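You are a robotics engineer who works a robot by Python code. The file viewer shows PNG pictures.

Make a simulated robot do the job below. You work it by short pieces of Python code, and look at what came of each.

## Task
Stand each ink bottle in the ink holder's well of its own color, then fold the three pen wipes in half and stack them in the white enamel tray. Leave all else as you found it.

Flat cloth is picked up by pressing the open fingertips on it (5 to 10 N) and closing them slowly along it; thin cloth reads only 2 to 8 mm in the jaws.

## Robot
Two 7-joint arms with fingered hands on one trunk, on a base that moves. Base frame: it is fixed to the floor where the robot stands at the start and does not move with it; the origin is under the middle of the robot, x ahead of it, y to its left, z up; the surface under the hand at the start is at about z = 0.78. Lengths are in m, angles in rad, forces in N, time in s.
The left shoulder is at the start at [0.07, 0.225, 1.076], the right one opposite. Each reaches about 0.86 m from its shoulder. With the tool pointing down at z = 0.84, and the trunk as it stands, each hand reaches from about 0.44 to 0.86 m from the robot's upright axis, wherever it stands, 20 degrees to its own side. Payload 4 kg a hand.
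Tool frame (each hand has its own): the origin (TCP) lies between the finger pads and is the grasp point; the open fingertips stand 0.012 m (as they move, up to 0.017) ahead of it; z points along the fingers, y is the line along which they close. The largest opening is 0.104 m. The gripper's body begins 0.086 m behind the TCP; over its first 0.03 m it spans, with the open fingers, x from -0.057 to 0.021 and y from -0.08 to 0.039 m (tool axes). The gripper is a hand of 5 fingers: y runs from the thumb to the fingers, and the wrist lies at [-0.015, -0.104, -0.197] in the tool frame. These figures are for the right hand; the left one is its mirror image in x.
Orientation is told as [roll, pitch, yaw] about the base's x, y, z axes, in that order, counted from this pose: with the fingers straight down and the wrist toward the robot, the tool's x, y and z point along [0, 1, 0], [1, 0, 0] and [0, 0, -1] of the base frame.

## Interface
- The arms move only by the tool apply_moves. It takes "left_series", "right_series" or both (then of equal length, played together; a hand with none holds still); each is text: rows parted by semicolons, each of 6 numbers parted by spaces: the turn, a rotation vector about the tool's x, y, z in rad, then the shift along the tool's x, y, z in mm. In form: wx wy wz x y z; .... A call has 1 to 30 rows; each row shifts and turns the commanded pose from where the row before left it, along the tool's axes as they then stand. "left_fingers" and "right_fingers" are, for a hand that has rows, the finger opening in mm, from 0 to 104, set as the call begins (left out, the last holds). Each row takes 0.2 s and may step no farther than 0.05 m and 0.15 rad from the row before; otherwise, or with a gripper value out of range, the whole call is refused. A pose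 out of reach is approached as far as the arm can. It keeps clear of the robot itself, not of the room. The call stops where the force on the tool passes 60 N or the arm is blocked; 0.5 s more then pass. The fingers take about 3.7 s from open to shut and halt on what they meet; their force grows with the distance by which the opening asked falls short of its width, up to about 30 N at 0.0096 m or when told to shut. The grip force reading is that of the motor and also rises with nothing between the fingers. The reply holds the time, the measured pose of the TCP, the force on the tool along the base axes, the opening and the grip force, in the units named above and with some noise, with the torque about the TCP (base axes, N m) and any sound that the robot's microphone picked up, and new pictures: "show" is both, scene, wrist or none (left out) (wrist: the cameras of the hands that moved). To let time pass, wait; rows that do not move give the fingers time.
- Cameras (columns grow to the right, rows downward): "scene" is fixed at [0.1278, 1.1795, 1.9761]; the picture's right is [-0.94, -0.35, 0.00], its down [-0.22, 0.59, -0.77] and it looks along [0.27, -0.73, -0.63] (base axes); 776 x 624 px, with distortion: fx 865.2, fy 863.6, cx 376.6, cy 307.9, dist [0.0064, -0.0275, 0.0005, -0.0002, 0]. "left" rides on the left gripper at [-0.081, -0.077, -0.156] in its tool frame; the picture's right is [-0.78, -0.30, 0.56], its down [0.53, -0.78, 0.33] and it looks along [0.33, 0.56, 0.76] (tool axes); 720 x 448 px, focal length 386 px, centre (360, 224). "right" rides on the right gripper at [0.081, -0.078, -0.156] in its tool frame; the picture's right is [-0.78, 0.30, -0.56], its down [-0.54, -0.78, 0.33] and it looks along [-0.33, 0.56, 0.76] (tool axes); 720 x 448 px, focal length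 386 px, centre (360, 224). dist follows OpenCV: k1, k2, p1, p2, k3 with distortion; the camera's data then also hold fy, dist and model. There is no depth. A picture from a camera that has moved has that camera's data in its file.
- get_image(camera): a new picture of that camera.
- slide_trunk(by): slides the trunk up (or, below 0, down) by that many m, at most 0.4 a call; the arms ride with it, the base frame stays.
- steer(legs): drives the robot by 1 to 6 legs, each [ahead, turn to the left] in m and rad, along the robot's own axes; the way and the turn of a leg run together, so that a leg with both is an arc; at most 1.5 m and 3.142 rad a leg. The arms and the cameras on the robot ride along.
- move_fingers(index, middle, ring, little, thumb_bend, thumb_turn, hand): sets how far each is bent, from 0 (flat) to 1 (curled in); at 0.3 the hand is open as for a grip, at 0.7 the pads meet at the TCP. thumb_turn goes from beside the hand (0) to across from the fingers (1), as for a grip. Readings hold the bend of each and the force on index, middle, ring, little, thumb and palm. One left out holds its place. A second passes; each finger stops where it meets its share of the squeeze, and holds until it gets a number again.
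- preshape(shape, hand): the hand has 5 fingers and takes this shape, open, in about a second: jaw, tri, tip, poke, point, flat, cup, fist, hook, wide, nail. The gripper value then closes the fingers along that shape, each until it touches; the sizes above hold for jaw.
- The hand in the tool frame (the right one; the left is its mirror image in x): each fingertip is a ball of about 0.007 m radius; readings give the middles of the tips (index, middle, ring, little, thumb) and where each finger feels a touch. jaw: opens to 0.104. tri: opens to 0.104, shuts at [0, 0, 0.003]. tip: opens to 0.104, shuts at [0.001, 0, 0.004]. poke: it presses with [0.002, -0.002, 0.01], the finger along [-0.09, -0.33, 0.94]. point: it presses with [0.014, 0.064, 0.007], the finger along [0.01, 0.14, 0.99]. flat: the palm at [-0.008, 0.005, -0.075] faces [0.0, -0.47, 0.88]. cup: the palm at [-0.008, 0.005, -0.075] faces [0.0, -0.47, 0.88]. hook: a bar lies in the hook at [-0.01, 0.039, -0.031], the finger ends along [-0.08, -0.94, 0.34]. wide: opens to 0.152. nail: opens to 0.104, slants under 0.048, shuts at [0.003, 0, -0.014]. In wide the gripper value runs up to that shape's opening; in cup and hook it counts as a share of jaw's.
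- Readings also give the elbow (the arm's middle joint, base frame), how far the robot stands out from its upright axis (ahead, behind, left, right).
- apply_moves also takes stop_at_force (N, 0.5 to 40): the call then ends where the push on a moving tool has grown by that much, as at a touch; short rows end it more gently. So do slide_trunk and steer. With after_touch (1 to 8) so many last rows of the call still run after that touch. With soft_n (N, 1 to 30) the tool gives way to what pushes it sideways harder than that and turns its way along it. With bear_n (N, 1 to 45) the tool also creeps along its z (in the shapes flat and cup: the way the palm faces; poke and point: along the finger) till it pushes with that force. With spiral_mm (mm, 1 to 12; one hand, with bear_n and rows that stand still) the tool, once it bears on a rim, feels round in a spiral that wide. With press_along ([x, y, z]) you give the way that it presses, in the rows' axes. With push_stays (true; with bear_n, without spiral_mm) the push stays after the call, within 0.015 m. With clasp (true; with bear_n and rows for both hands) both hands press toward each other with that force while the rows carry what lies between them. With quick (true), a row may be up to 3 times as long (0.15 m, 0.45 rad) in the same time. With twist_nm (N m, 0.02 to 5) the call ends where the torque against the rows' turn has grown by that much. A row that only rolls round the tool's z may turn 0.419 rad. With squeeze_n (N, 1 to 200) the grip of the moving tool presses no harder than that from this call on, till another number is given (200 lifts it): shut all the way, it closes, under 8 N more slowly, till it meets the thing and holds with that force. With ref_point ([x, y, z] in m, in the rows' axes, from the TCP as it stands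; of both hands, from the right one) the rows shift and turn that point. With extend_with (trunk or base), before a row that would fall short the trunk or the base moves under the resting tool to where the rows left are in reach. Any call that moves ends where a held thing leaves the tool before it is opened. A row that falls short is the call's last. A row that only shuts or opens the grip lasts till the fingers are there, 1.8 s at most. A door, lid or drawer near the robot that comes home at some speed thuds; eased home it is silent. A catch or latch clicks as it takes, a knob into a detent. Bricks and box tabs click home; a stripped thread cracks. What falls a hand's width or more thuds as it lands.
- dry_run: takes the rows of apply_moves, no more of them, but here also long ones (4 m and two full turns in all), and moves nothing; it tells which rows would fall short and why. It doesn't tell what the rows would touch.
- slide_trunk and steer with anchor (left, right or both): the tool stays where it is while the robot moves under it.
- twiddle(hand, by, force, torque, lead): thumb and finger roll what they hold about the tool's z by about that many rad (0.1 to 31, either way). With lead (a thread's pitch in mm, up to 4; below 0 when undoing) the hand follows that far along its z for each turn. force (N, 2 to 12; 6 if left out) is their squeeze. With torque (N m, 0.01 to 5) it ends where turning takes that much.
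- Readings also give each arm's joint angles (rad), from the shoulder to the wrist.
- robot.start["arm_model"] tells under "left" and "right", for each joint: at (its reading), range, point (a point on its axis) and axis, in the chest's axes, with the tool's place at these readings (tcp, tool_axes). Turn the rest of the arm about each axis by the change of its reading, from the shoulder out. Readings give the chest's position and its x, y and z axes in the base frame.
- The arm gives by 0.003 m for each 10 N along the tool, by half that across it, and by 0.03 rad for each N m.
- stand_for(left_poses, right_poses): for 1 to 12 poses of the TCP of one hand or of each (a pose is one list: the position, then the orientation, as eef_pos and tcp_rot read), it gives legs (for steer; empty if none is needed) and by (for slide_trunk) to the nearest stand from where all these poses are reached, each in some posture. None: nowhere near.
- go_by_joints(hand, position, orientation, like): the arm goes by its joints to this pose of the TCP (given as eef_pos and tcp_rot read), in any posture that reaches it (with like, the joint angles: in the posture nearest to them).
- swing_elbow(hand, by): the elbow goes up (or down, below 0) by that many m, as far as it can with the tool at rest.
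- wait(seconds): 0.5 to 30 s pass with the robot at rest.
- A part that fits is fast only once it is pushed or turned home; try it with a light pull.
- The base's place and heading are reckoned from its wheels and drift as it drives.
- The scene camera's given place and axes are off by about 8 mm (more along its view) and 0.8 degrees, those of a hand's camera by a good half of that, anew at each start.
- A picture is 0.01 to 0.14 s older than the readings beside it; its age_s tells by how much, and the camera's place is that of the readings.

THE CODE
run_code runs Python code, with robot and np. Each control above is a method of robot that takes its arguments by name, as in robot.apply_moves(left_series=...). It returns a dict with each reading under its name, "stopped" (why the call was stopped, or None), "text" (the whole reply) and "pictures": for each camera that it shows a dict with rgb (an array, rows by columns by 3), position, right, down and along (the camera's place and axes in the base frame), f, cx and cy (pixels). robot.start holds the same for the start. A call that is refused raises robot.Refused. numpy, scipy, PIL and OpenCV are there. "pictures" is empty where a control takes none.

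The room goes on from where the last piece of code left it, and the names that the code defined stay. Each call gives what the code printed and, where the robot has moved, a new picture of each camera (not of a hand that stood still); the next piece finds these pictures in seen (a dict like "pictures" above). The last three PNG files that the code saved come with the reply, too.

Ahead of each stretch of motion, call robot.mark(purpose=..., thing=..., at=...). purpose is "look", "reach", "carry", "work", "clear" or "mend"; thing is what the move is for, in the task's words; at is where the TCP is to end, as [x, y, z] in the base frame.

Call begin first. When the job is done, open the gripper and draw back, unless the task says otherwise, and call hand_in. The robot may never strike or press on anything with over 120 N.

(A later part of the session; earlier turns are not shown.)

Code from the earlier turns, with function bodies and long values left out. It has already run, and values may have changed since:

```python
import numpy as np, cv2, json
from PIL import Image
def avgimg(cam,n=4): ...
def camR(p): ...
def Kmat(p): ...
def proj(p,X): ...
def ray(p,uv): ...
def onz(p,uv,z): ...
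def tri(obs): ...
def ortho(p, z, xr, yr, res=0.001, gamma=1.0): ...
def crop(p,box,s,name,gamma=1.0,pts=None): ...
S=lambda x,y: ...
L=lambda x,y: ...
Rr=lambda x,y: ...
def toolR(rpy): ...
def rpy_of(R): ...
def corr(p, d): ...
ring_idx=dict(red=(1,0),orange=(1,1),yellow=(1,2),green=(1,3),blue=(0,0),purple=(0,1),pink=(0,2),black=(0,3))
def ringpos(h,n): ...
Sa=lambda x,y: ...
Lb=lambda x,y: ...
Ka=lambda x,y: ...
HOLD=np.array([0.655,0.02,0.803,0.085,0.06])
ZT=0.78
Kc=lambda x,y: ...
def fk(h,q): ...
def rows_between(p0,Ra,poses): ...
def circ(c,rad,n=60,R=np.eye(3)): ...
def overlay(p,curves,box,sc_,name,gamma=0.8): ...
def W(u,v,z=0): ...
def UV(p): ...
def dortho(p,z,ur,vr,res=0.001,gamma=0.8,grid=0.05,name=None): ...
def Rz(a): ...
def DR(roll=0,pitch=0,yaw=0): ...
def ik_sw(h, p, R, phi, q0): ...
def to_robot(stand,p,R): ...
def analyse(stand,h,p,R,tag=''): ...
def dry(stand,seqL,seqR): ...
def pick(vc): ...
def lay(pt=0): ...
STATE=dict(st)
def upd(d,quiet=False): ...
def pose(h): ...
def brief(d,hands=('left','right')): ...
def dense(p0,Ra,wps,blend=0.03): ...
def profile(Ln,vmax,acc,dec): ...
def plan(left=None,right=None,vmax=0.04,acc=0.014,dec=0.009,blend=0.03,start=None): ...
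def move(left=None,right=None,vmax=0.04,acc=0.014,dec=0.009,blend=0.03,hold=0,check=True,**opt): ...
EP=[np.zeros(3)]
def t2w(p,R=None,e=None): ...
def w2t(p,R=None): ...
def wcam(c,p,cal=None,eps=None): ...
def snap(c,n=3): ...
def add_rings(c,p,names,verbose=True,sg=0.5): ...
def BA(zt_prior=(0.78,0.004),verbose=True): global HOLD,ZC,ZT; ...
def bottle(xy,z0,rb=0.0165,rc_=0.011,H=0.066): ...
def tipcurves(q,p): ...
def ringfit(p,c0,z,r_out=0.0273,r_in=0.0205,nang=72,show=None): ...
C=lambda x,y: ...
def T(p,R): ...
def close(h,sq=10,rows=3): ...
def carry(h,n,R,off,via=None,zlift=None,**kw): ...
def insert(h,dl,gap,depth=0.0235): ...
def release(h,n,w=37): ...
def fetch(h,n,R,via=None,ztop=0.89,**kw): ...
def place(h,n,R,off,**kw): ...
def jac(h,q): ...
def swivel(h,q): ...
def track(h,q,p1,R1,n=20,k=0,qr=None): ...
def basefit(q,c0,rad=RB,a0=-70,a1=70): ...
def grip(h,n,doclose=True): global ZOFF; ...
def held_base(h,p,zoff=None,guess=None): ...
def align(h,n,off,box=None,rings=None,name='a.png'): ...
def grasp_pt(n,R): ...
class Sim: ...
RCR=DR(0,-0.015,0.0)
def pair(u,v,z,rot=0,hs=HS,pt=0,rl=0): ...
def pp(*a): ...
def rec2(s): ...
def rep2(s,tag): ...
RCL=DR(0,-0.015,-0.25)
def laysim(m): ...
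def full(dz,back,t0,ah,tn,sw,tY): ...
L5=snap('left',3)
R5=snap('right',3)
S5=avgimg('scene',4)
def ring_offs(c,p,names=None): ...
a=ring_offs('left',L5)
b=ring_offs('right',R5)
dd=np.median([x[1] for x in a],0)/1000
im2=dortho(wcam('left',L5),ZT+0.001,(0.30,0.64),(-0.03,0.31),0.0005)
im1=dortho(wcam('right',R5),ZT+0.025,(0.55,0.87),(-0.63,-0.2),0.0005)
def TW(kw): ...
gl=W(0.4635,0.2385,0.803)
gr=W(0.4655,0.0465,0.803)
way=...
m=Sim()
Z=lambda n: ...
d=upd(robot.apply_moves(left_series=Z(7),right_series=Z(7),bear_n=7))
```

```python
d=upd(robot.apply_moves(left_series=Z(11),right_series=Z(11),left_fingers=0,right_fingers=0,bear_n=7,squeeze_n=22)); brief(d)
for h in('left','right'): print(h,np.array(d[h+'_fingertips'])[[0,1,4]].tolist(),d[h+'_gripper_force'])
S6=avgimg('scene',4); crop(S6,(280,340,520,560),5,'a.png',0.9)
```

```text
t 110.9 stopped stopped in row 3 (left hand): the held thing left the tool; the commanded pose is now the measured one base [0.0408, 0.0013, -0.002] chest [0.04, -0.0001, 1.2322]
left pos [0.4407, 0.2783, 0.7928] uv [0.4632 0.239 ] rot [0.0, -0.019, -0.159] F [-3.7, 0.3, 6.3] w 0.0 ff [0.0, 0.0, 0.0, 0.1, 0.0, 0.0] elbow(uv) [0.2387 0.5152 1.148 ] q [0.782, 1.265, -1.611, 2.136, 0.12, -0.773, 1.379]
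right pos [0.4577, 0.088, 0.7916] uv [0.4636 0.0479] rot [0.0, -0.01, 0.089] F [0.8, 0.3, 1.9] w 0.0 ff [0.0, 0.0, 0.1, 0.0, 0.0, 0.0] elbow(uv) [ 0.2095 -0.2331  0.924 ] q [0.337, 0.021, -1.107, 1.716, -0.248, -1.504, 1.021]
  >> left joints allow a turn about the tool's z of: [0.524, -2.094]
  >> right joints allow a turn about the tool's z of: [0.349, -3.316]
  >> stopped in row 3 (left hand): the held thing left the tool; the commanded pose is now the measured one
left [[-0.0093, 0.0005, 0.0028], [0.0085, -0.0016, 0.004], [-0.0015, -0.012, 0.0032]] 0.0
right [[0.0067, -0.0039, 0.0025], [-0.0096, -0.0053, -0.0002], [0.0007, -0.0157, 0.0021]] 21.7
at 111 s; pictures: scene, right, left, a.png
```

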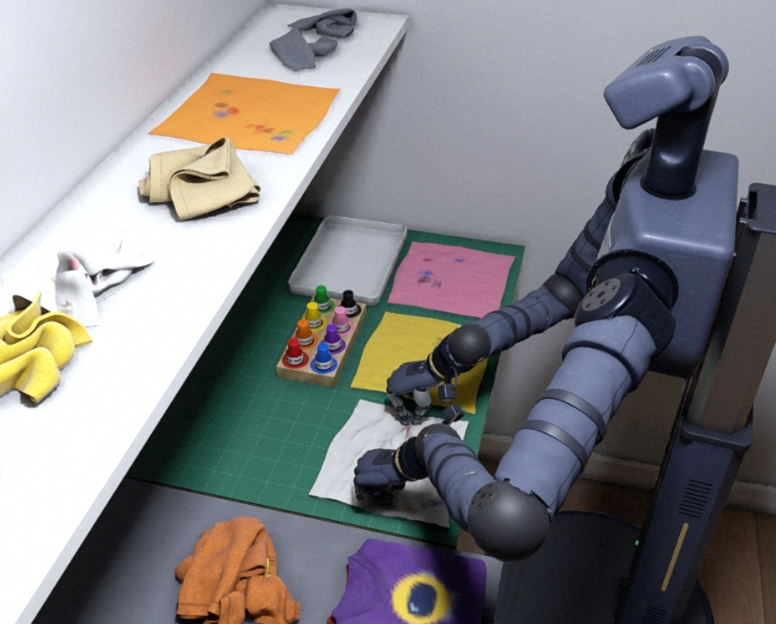

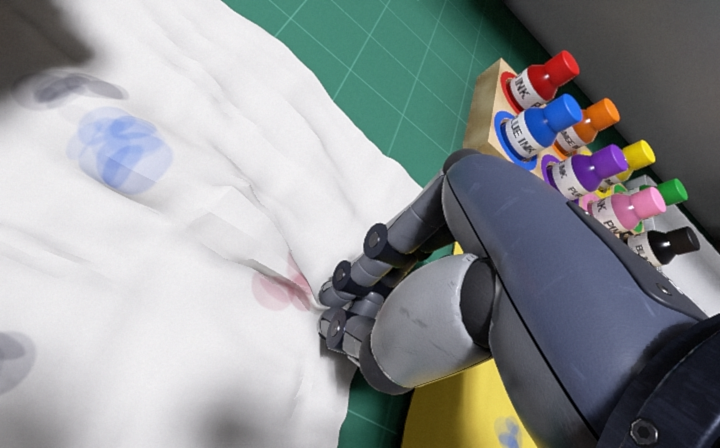

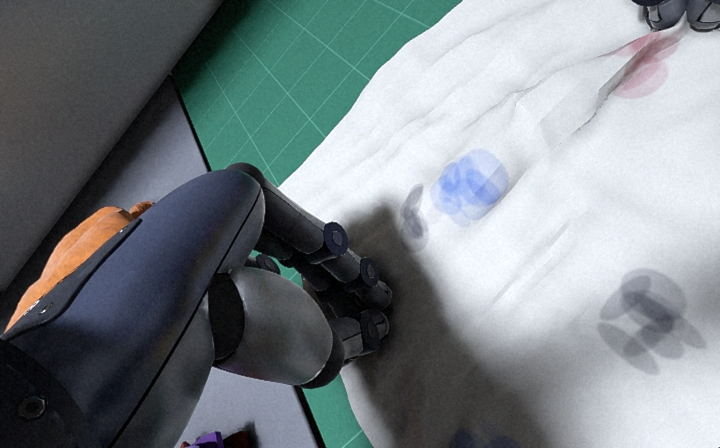

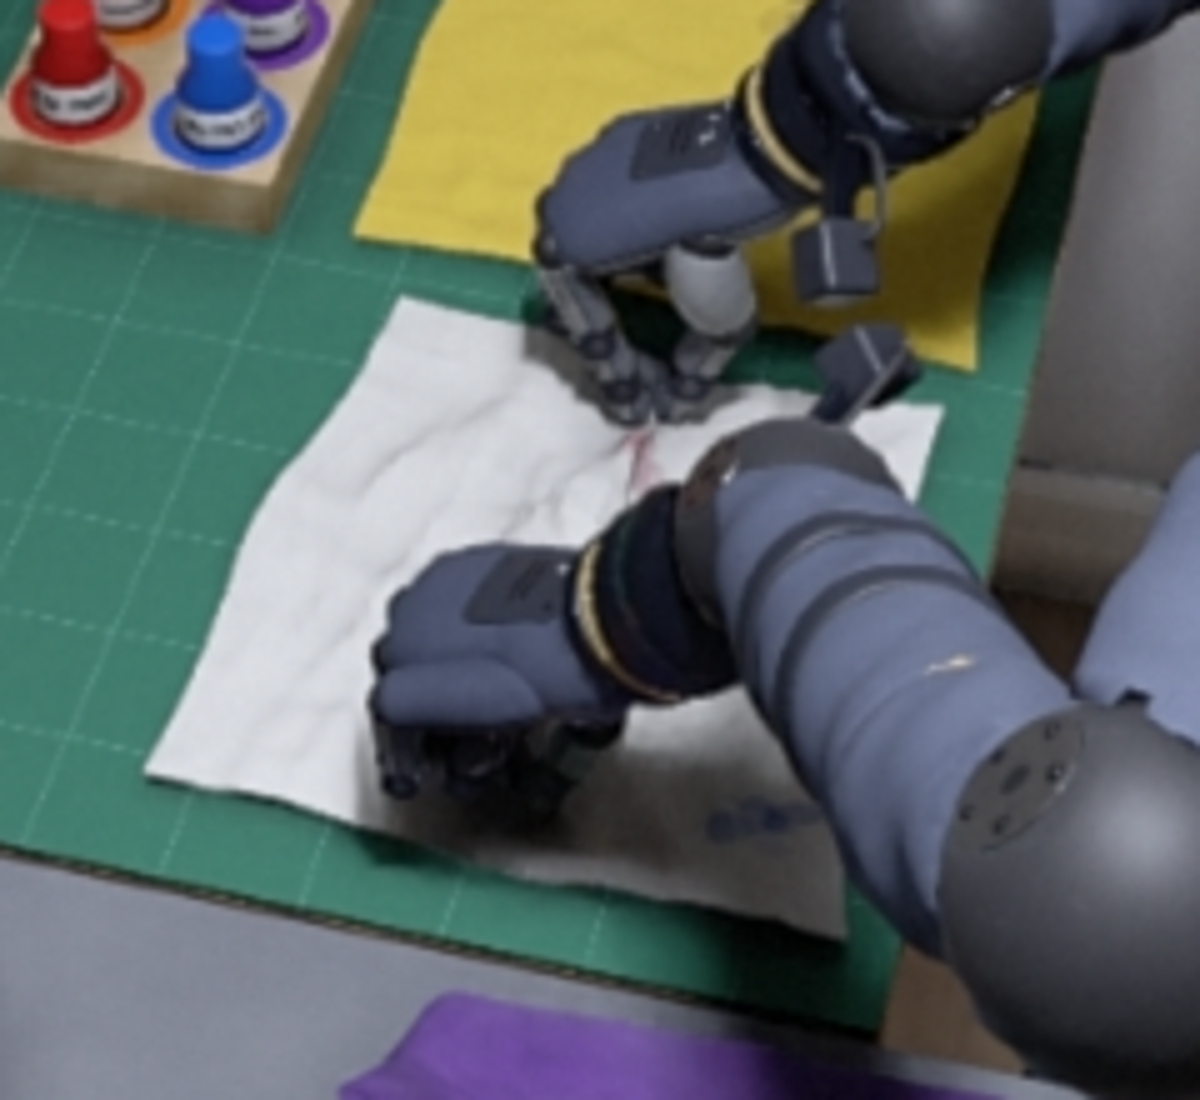

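```python
L6=snap('left',4); R6=snap('right',4)
im=[dortho(wcam(c,p),ZT+0.001,(0.30,0.64),(-0.03,0.31),0.0007,gamma=g_) for c,p,g_ in(('scene',S6,0.8),('left',L6,0.6),('right',R6,1.0))]
Image.fromarray(np.hstack(im)).save('a.png')
crop(L6,(240,200,480,448),4.5,'b.png',0.5); crop(R6,(200,180,440,448),4,'c.png',0.9)
print(d['text'])
```

```text
clock: 110.9
left_eef_pos: [0.4407, 0.2783, 0.7928]
left_tcp_rot: [0.0, -0.019, -0.159]
left_contact_force: [-3.7, 0.3, 6.3]
left_mean force: [-3.63, 0.75, 2.67]
left_moment: [-0.03, -0.14, 0.05]
left_width: 0.0
left_gripper_force: 0.0
left_shape: tri
left_bend: [0.71, 0.72, 0.95, 0.96, 0.67, 1.0]
left_finger forces: [0.0, 0.0, 0.0, 0.1, 0.0, 0.0]
left_fingertips: [[-0.0093, 0.0005, 0.0028], [0.0085, -0.0016, 0.004], [0.025, -0.007, -0.055], [0.0362, -0.0086, -0.0625], [-0.0015, -0.012, 0.0032]]
left_joint angles: [0.782, 1.265, -1.611, 2.136, 0.12, -0.773, 1.379]
left_elbow: [0.193, 0.534, 1.148]
right_eef_pos: [0.4577, 0.088, 0.7916]
right_tcp_rot: [0.0, -0.01, 0.089]
right_contact_force: [0.8, 0.3, 1.9]
right_mean force: [-1.43, -0.48, 5.28]
right_moment: [0.08, 0.31, -0.1]
right_width: 0.0
right_gripper_force: 21.7
right_shape: tri
right_bend: [0.72, 0.74, 1.0, 1.0, 0.62, 1.0]
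right_finger forces: [0.0, 0.0, 0.1, 0.0, 0.0, 0.0]
right_fingertips: [[0.0067, -0.0039, 0.0025], [-0.0096, -0.0053, -0.0002], [-0.0252, -0.0059, -0.064], [-0.0361, -0.0073, -0.069], [0.0007, -0.0157, 0.0021]]
right_joint angles: [0.337, 0.021, -1.107, 1.716, -0.248, -1.504, 1.021]
right_elbow: [0.229, -0.214, 0.924]
left joints allow a turn about the tool's z of: [0.524, -2.094]
right joints allow a turn about the tool's z of: [0.349, -3.316]
trunk travel left (down, up): [-0.727, 0.213]
robot x, y, heading: [0.0408, 0.0013, -0.002]
stands out: [0.46, 0.27, 0.6, 0.31]
chest position: [0.04, -0.0001, 1.2322]
chest axes: [[1.0, 0.0015, 0.001], [-0.0015, 1.0, 0.0004], [-0.001, -0.0004, 1.0]]
stopped in row 3 (left hand): the held thing left the tool; the commanded pose is now the measured one
at 111 s; pictures: a.png, b.png, c.png
```

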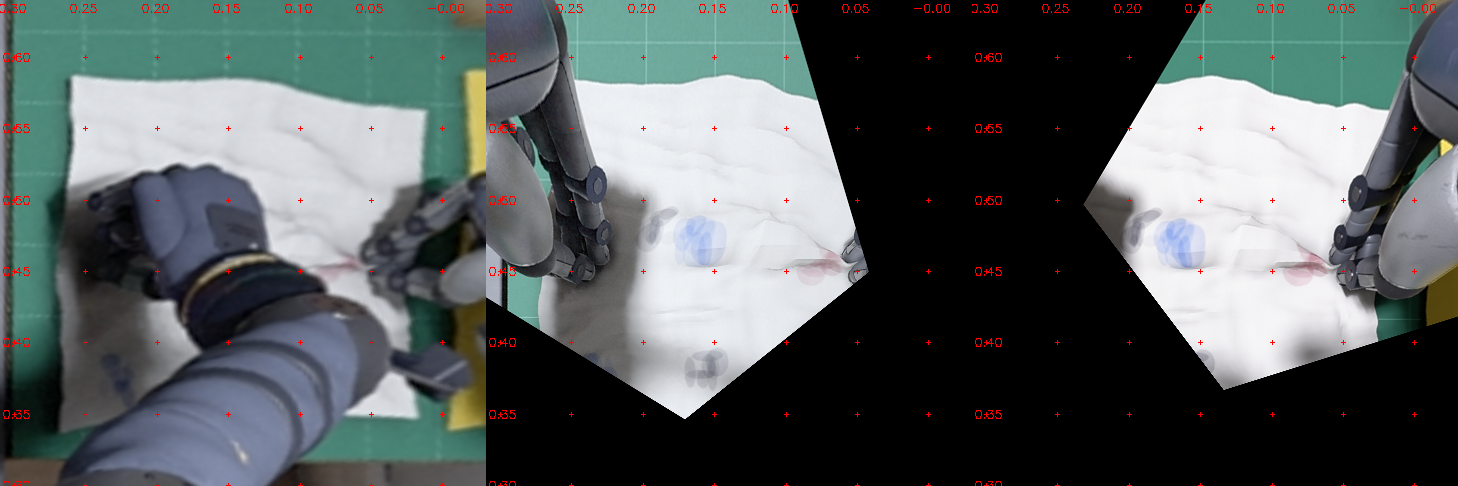

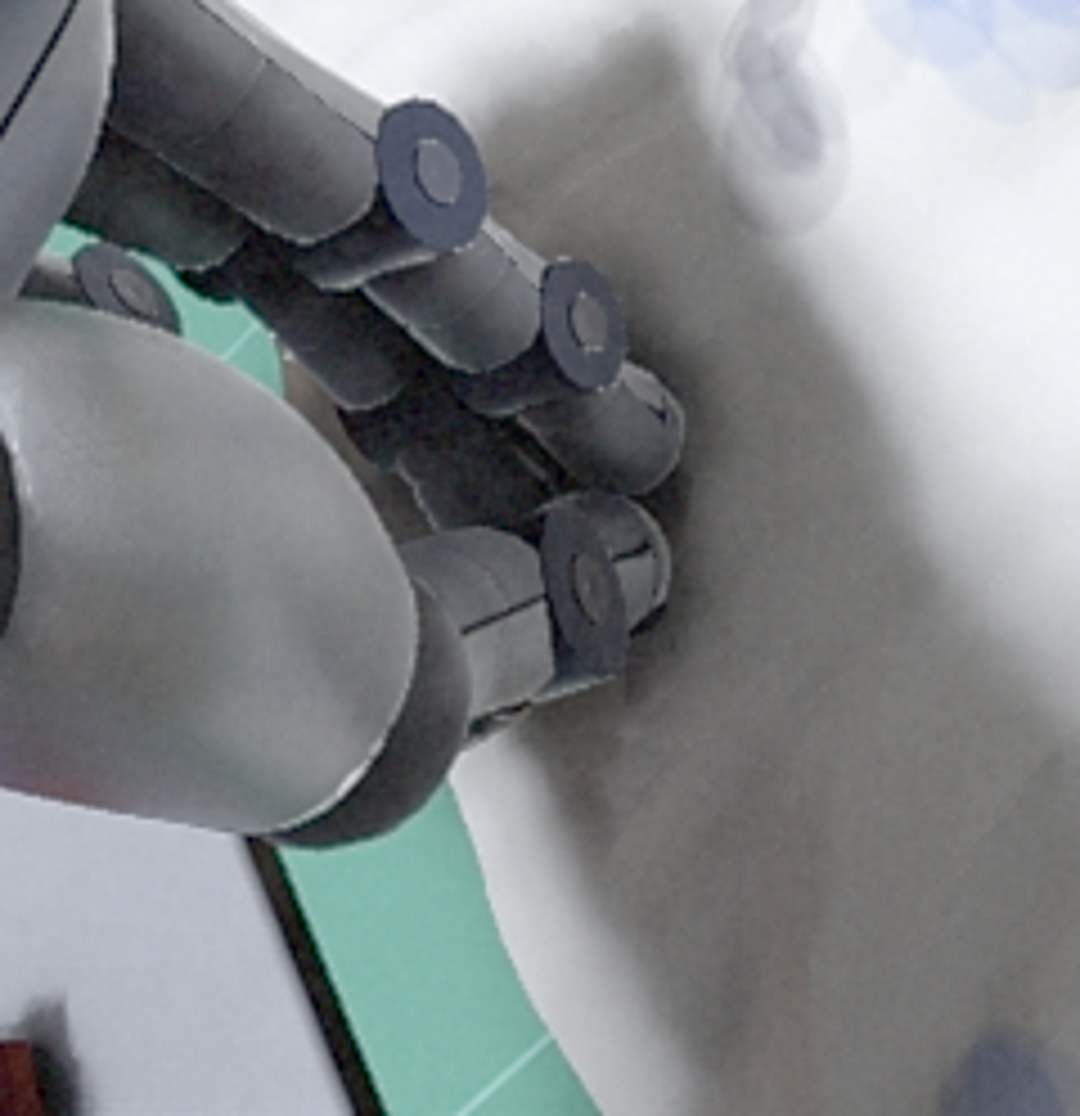

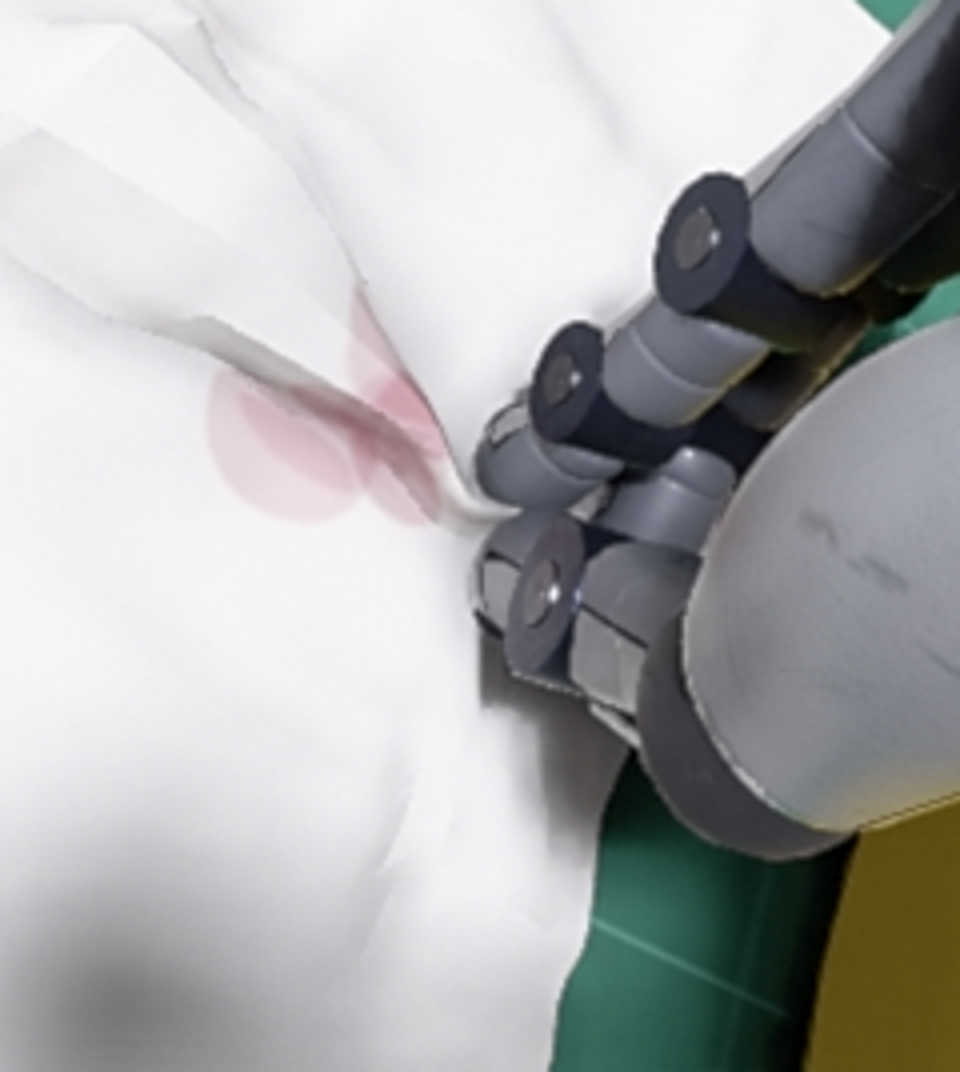

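```python
robot.mark(purpose='mend',thing='white pen wipe',at=w2t(W(0.4635,0.236,0.793)).tolist())
RCL=DR(0,-0.02,-0.22)
d=move(left=[T(W(0.4635,0.237,0.808),RCL)],acc=0.008,dec=0.008)
d=upd(robot.preshape(shape='jaw',hand='left')); print(d['left_fingertips'],d['stopped'])
d=move(left=[T(W(0.4635,0.236,0.802),RCL)],left_fingers=64,hold=5); print(d['left_fingertips'])
d=upd(robot.apply_moves(left_series=Z(7),bear_n=9)); brief(d); print(d['left_fingertips'],d['left_mean force'],d['left_moment'],d['right_gripper_force'])
```

```text
t 112.8 stopped None base [0.0408, 0.0013, -0.002] chest [0.0409, 0.0004, 1.2322]
left pos [0.442, 0.2773, 0.8041] uv [0.4644 0.2378] rot [-0.002, -0.017, -0.133] F [-2.4, -2.0, -1.4] w 0.0 ff [0.0, 0.0, 0.0, 0.1, 0.0, 0.1] elbow(uv) [0.2378 0.5163 1.151 ] q [0.796, 1.276, -1.597, 2.169, 0.154, -0.815, 1.377]
  >> left joints allow a turn about the tool's z of: [0.524, -1.92]
[[-0.0072, 0.0505, 0.0055], [0.0114, 0.0575, 0.0048], [0.0278, 0.0496, 0.0015], [0.0429, 0.0443, -0.0142], [-0.0005, -0.0564, 0.0037]] None
t 115.5 stopped None base [0.0408, 0.0013, -0.002] chest [0.0408, 0.0005, 1.2322]
left pos [0.4413, 0.2761, 0.8021] uv [0.4636 0.2367] rot [-0.002, -0.017, -0.133] F [-1.3, -0.4, -0.6] w 0.0651 ff [0.0, 0.0, 0.0, 0.0, 0.0, 0.0] elbow(uv) [0.2388 0.5162 1.15  ] q [0.791, 1.271, -1.597, 2.168, 0.145, -0.819, 1.384]
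  >> left joints allow a turn about the tool's z of: [0.524, -1.92]
[[-0.0057, 0.0394, 0.0035], [0.0109, 0.0386, 0.0041], [0.0282, 0.0408, 0.0005], [0.0416, 0.0408, -0.0115], [-0.0002, -0.0387, 0.0031]]
t 117.3 stopped None base [0.0408, 0.0013, -0.002] chest [0.0404, 0.0002, 1.2322]
left pos [0.4426, 0.276, 0.7922] uv [0.4649 0.2365] rot [0.0, -0.014, -0.134] F [-1.9, 0.7, 7.0] w 0.0643 ff [0.0, 0.0, 0.0, 0.1, 0.0, 0.0] elbow(uv) [0.2416 0.514  1.144 ] q [0.773, 1.251, -1.597, 2.136, 0.129, -0.805, 1.389]
right pos [0.4581, 0.0882, 0.7915] uv [0.464  0.0481] rot [0.0, -0.01, 0.089] F [-0.2, 0.2, 2.2] w 0.0 ff [0.1, 0.0, 0.0, 0.0, 0.1, 0.0] elbow(uv) [ 0.2095 -0.2331  0.924 ] q [0.339, 0.021, -1.107, 1.716, -0.248, -1.504, 1.021]
  >> left joints allow a turn about the tool's z of: [0.524, -2.094]
[[-0.0057, 0.0394, 0.0035], [0.0109, 0.0386, 0.0041], [0.0282, 0.0408, 0.0005], [0.0416, 0.0408, -0.0115], [0.0011, -0.0409, 0.0029]] [-1.77, 0.52, 5.46] [0.16, 0.07, 0.01] 22.2
at 117 s; pictures: scene, left
```

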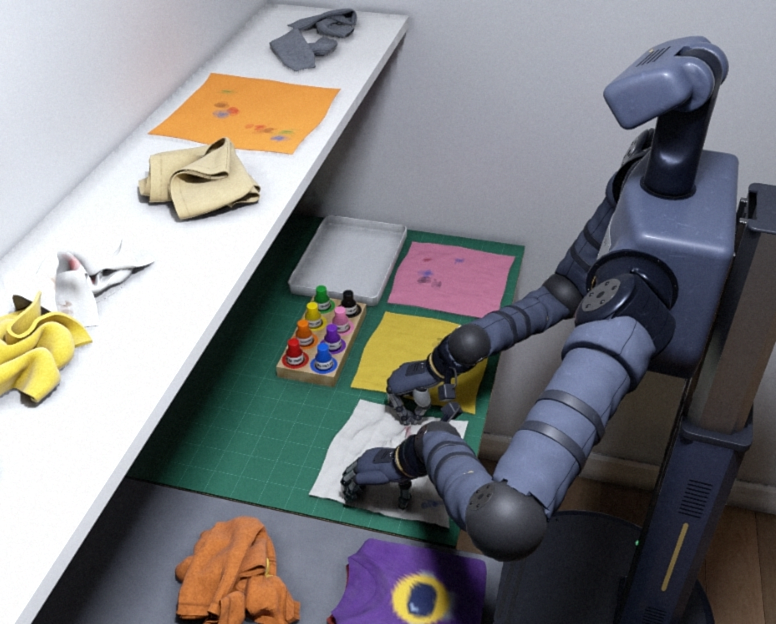

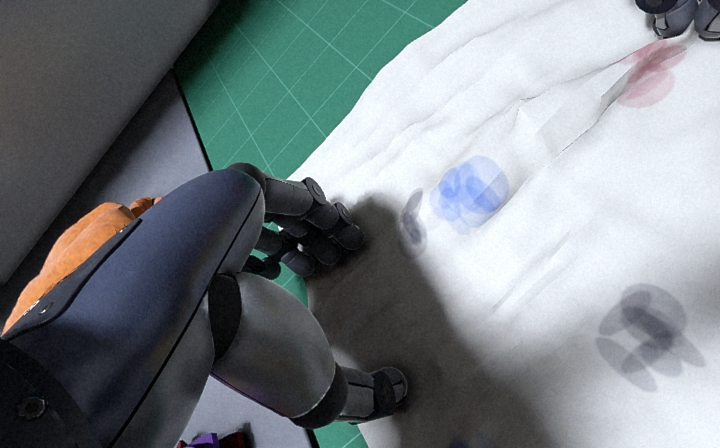

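```python
d=upd(robot.apply_moves(left_series=Z(4),left_fingers=32,bear_n=9)); brief(d,['left']); print(d['left_fingertips'],d['left_mean force'],d['left_moment'],d['left_gripper_force'])
L7=snap('left',3); crop(L7,(240,150,520,448),3.5,'b.png',0.55)
```

```text
t 118.9 stopped stopped in row 3 (left hand): the held thing left the tool; the commanded pose is now the measured one base [0.0408, 0.0013, -0.002] chest [0.0409, 0.0, 1.2322]
left pos [0.4436, 0.2752, 0.7923] uv [0.4658 0.2356] rot [-0.002, -0.019, -0.133] F [-1.6, 0.4, 5.7] w 0.0316 ff [0.1, 0.0, 0.0, 0.0, 1.0, 0.0] elbow(uv) [0.2405 0.513  1.144 ] q [0.768, 1.25, -1.593, 2.136, 0.119, -0.805, 1.398]
  >> left joints allow a turn about the tool's z of: [0.524, -2.094]
  >> stopped in row 3 (left hand): the held thing left the tool; the commanded pose is now the measured one
[[-0.0058, 0.0271, 0.0039], [0.011, 0.0229, 0.0036], [0.0279, 0.0231, 0.0003], [0.0431, 0.0248, -0.012], [0.0004, -0.0224, 0.0032]] [-0.41, 0.78, 1.78] [0.06, -0.15, 0.18] 0.1
at 119 s; pictures: scene, left, b.png
```

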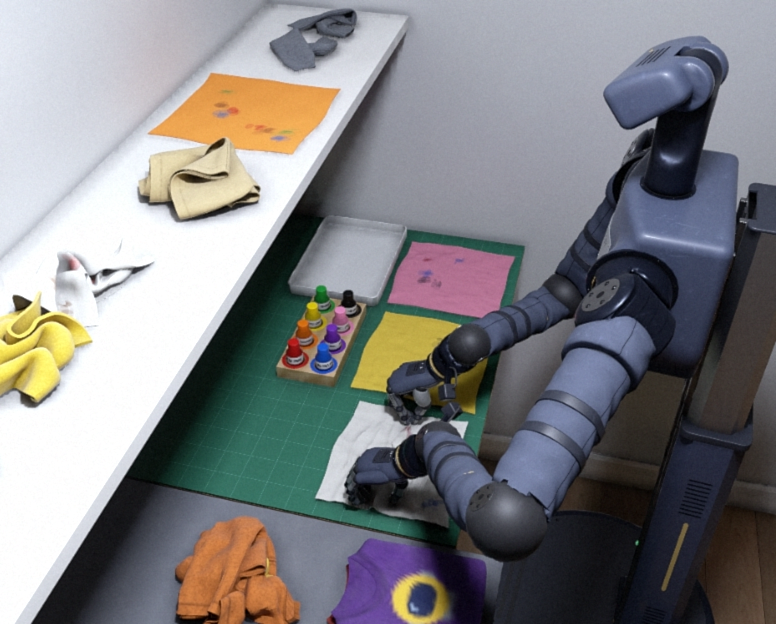

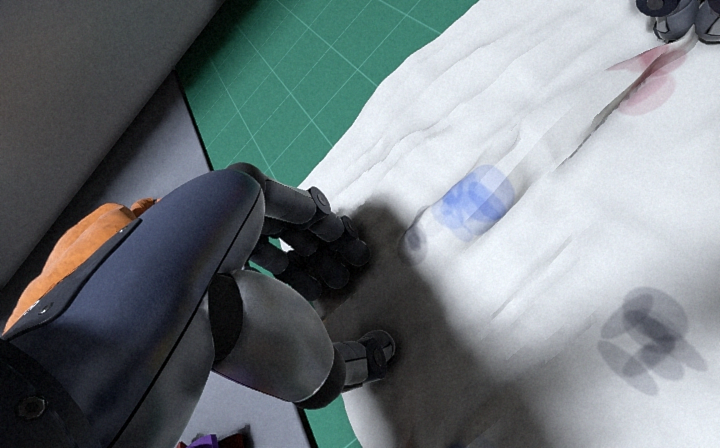

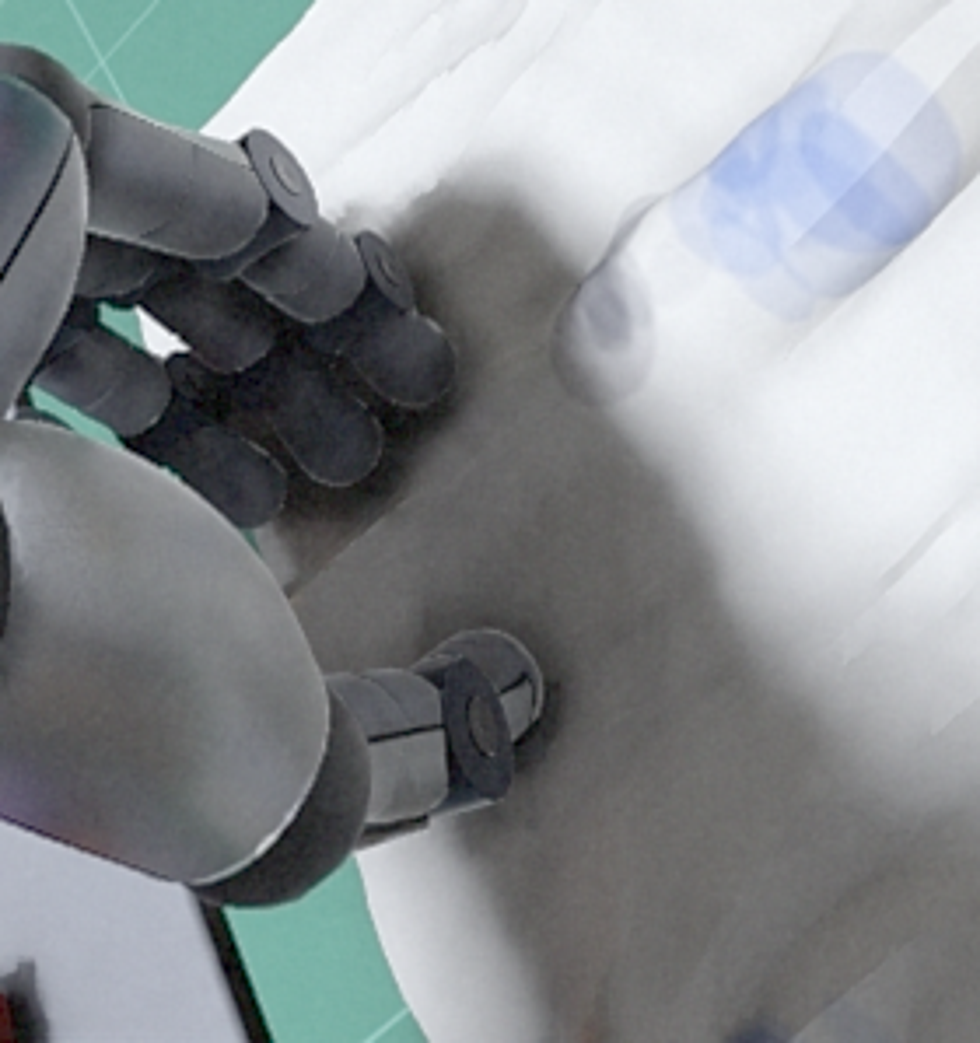

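```python
S7=avgimg('scene',4)
im=[dortho(wcam(c,p),ZT+0.001,(0.30,0.64),(-0.03,0.31),0.0005,gamma=g_) for c,p,g_ in(('scene',S7,0.7),('left',L7,0.55))]
Image.fromarray(np.hstack(im)).save('a.png')
def tips_uv(h):
    P,R=t2w(*pose(h)); return np.array([UV(P+R@np.array(t)) for t in STATE[h+'_fingertips']])
print(tips_uv('left')); print(tips_uv('right'))
```

```text
[[0.4902 0.2231 0.7889]
 [0.4898 0.2404 0.7891]
 [0.4937 0.2569 0.7924]
 [0.4984 0.2714 0.8047]
 [0.4433 0.24   0.7887]]
[[0.4599 0.0538 0.79  ]
 [0.4578 0.0375 0.7918]
 [0.4586 0.0221 0.8577]
 [0.4562 0.0097 0.8629]
 [0.4474 0.0478 0.7894]]
at 119 s; pictures: a.png
```

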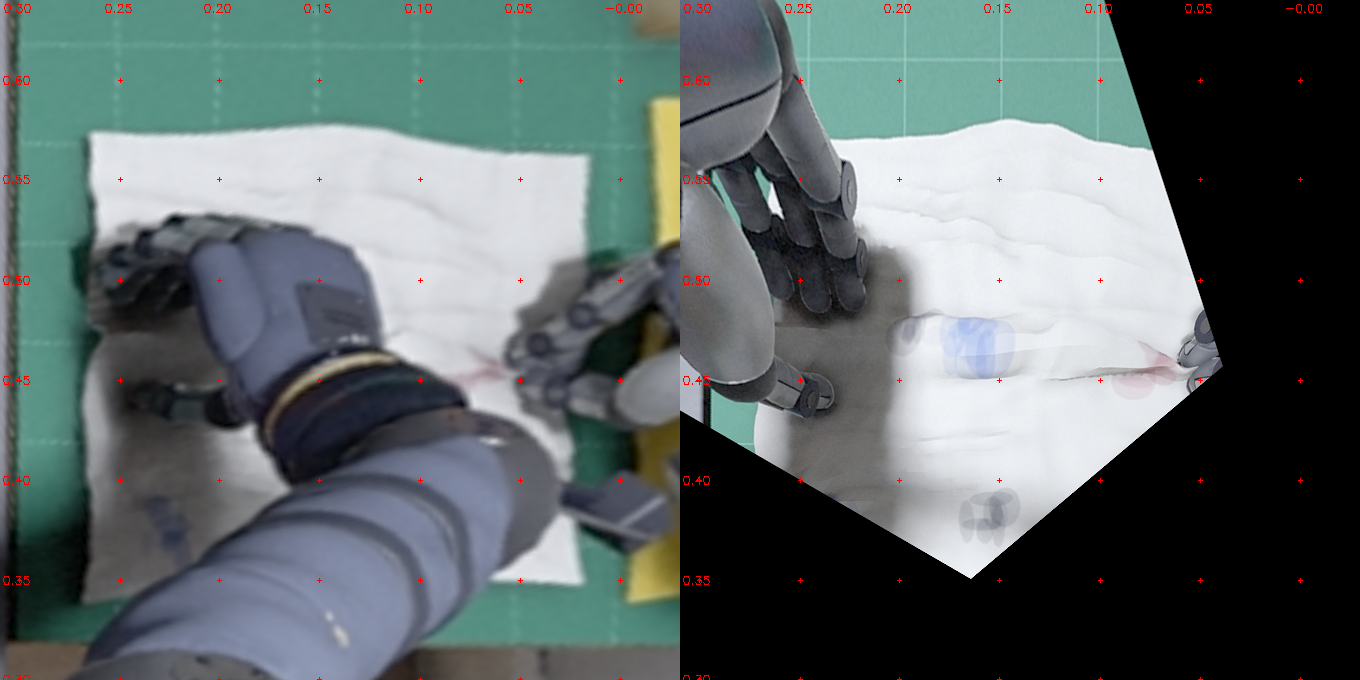

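```python
robot.mark(purpose='work',thing='white pen wipe',at=w2t(W(0.449,0.239,0.792)).tolist())
rows='0 0 0 0 -1.5 2.5;'+';'.join(['0 0 0 0 -3.2 0']*5)+';'+Z(2)
d=upd(robot.apply_moves(left_series=rows,left_fingers=0,squeeze_n=22)); brief(d,['left']); print(d['left_fingertips'],d.get('left_mean force'),d['left_moment'],d['left_gripper_force'])
L8=snap('left',3); crop(L8,(240,150,520,448),3.5,'b.png',0.55)
S8=avgimg('scene',4)
im=[dortho(wcam(c,p),ZT+0.001,(0.30,0.64),(-0.03,0.31),0.0005,gamma=g_) for c,p,g_ in(('scene',S8,0.7),('left',L8,0.55))]
Image.fromarray(np.hstack(im)).save('a.png'); print(tips_uv('left'))
```

```text
t 121.3 stopped None base [0.0407, 0.0013, -0.002] chest [0.0397, -0.0003, 1.2322]
left pos [0.4259, 0.2767, 0.7926] uv [0.4483 0.2386] rot [-0.003, -0.024, -0.134] F [3.1, -1.2, 7.9] w 0.0032 ff [0.0, 0.0, 0.0, 0.1, 0.0, 0.1] elbow(uv) [0.2309 0.5179 1.147 ] q [0.728, 1.281, -1.593, 2.175, 0.059, -0.806, 1.435]
  >> left joints allow a turn about the tool's z of: [0.524, -1.92]
[[-0.0058, 0.0142, 0.0042], [0.0109, 0.0148, 0.0023], [0.0282, 0.0042, -0.0002], [0.0431, 0.0058, -0.0118], [-0.0001, 0.0002, 0.0024]] [0.12, 0.43, 11.89] [-0.13, -0.14, -0.09] 22.1
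[[0.4602 0.229  0.7888]
 [0.4644 0.2451 0.7906]
 [0.4578 0.2644 0.7928]
 [0.4624 0.2786 0.8044]
 [0.4477 0.2376 0.7902]]
at 122 s; pictures: scene, left, b.png, a.png
```

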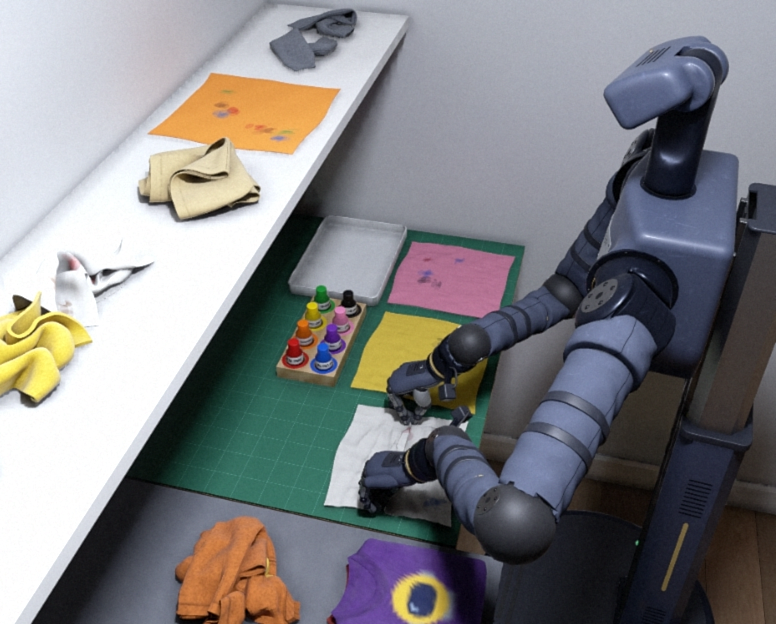

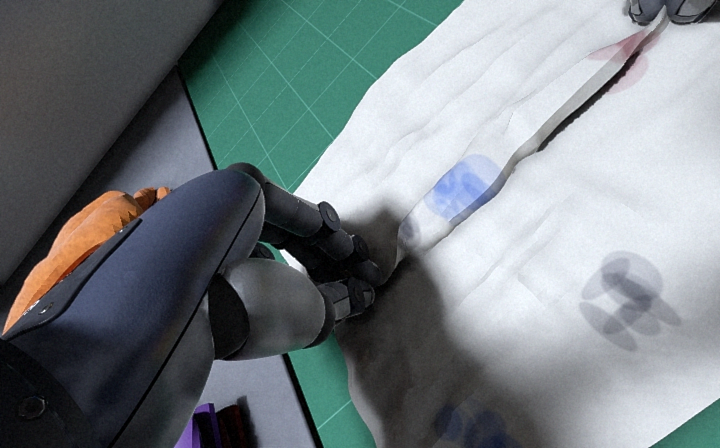

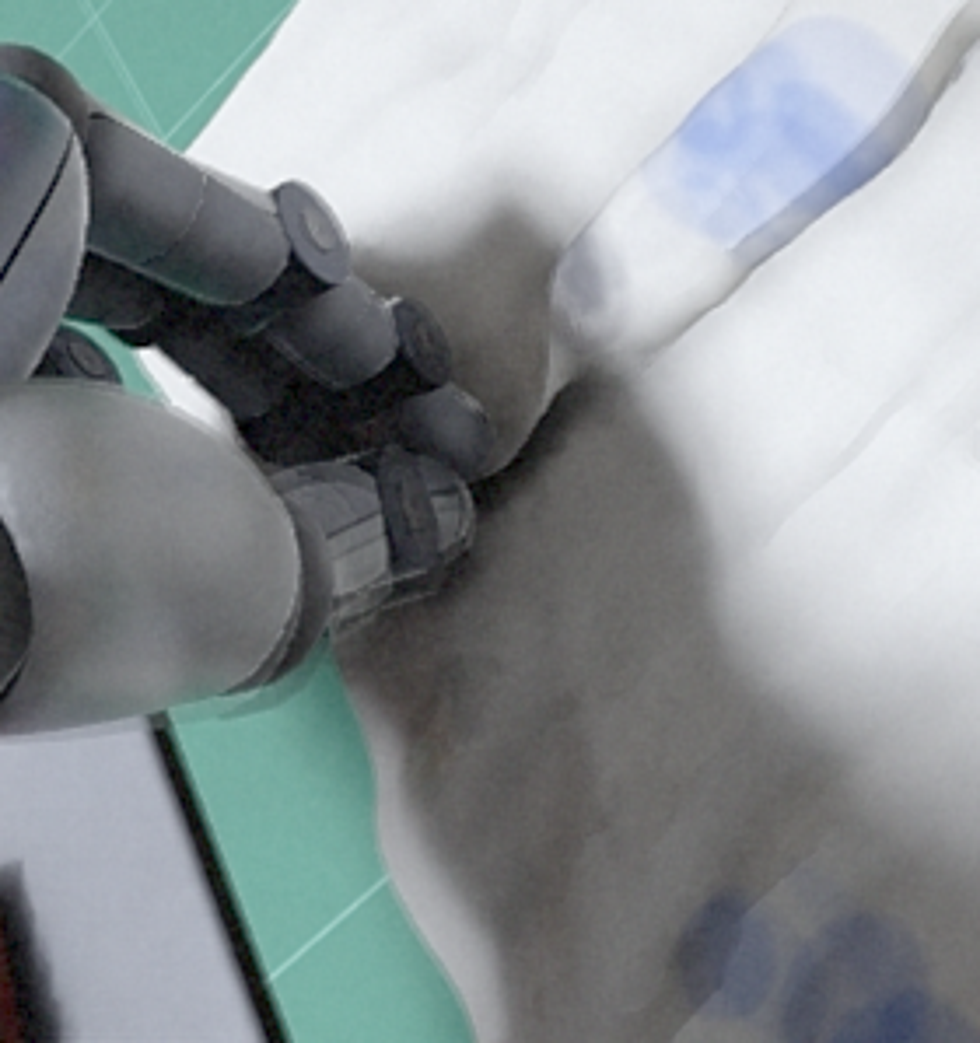

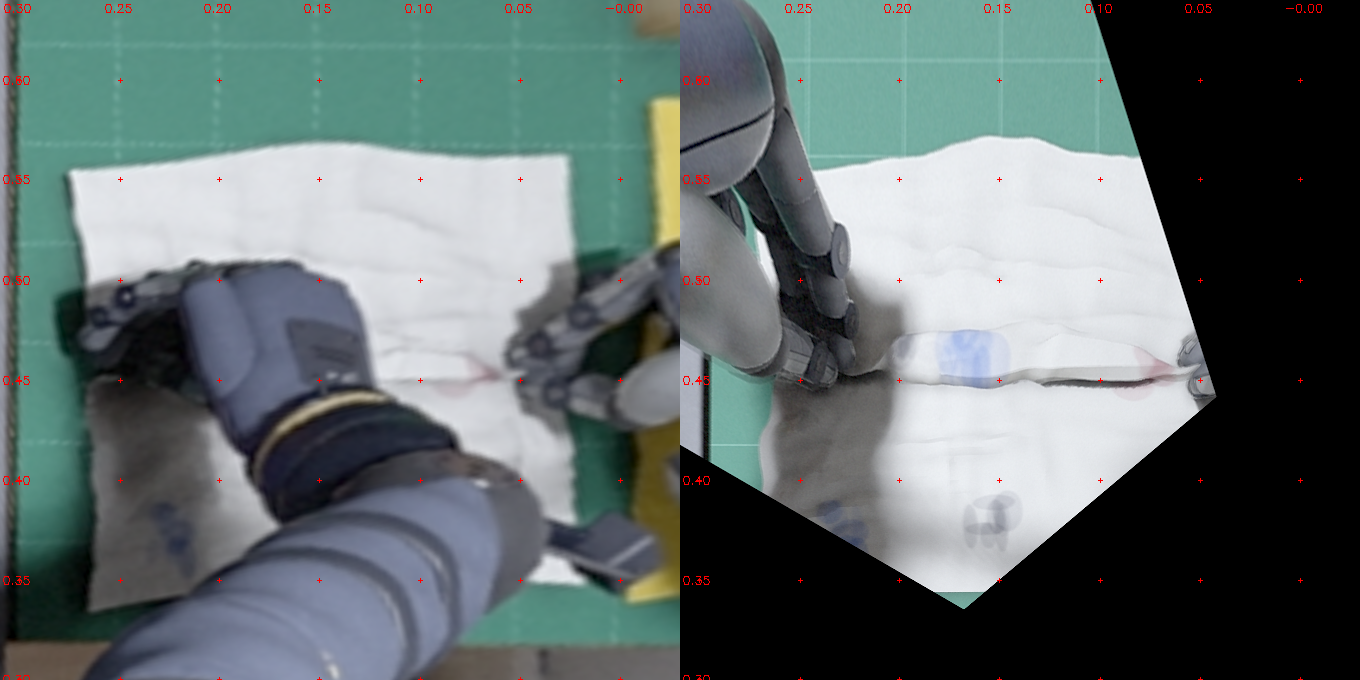

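```python
robot.mark(purpose='work',thing='white pen wipe',at=w2t(W(0.452,0.239,0.905)).tolist())
Pl,Rl=t2w(*pose('left')); Pr,Rr_=t2w(*pose('right'))
d=move(left=[T(Pl+[0,0,0.043],Rl)],right=[T(Pr+[0,0,0.04],Rr_)],vmax=0.012,acc=0.005,dec=0.006)
for h in('left','right'): print(h,np.array(d[h+'_fingertips'])[[0,1,4]].tolist(),d[h+'_gripper_force'])
S9=avgimg('scene',3); crop(S9,(280,340,520,560),5,'a.png',0.8)
```

```text
t 123.2 stopped None base [0.0408, 0.0013, -0.002] chest [0.0412, 0.0006, 1.2322]
left pos [0.4253, 0.279, 0.8296] uv [0.4479 0.241 ] rot [-0.002, -0.016, -0.131] F [-2.0, 1.2, -1.1] w 0.0007 ff [0.0, 0.0, 0.0, 0.1, 0.0, 0.0] elbow(uv) [0.2215 0.5257 1.167 ] q [0.782, 1.349, -1.56, 2.274, 0.18, -0.85, 1.354]
right pos [0.4582, 0.0885, 0.8315] uv [0.4642 0.0484] rot [-0.002, -0.012, 0.089] F [0.5, -0.2, -1.2] w 0.0 ff [0.1, 0.0, 0.0, 0.1, 0.1, 0.1] elbow(uv) [ 0.2182 -0.2258  0.927 ] q [0.363, -0.002, -1.08, 1.805, -0.232, -1.616, 0.969]
  >> left joints allow a turn about the tool's z of: [0.524, -1.92]
  >> right joints allow a turn about the tool's z of: [0.175, -4.014]
left [[-0.0085, 0.0118, 0.0029], [0.0106, 0.0132, 0.0035], [0.0004, 0.0062, 0.0013]] 22.5
right [[0.0067, -0.0032, 0.0017], [-0.0096, -0.0053, -0.0002], [0.0007, -0.0157, 0.0021]] 22.8
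at 123 s; pictures: scene, right, left, a.png
```

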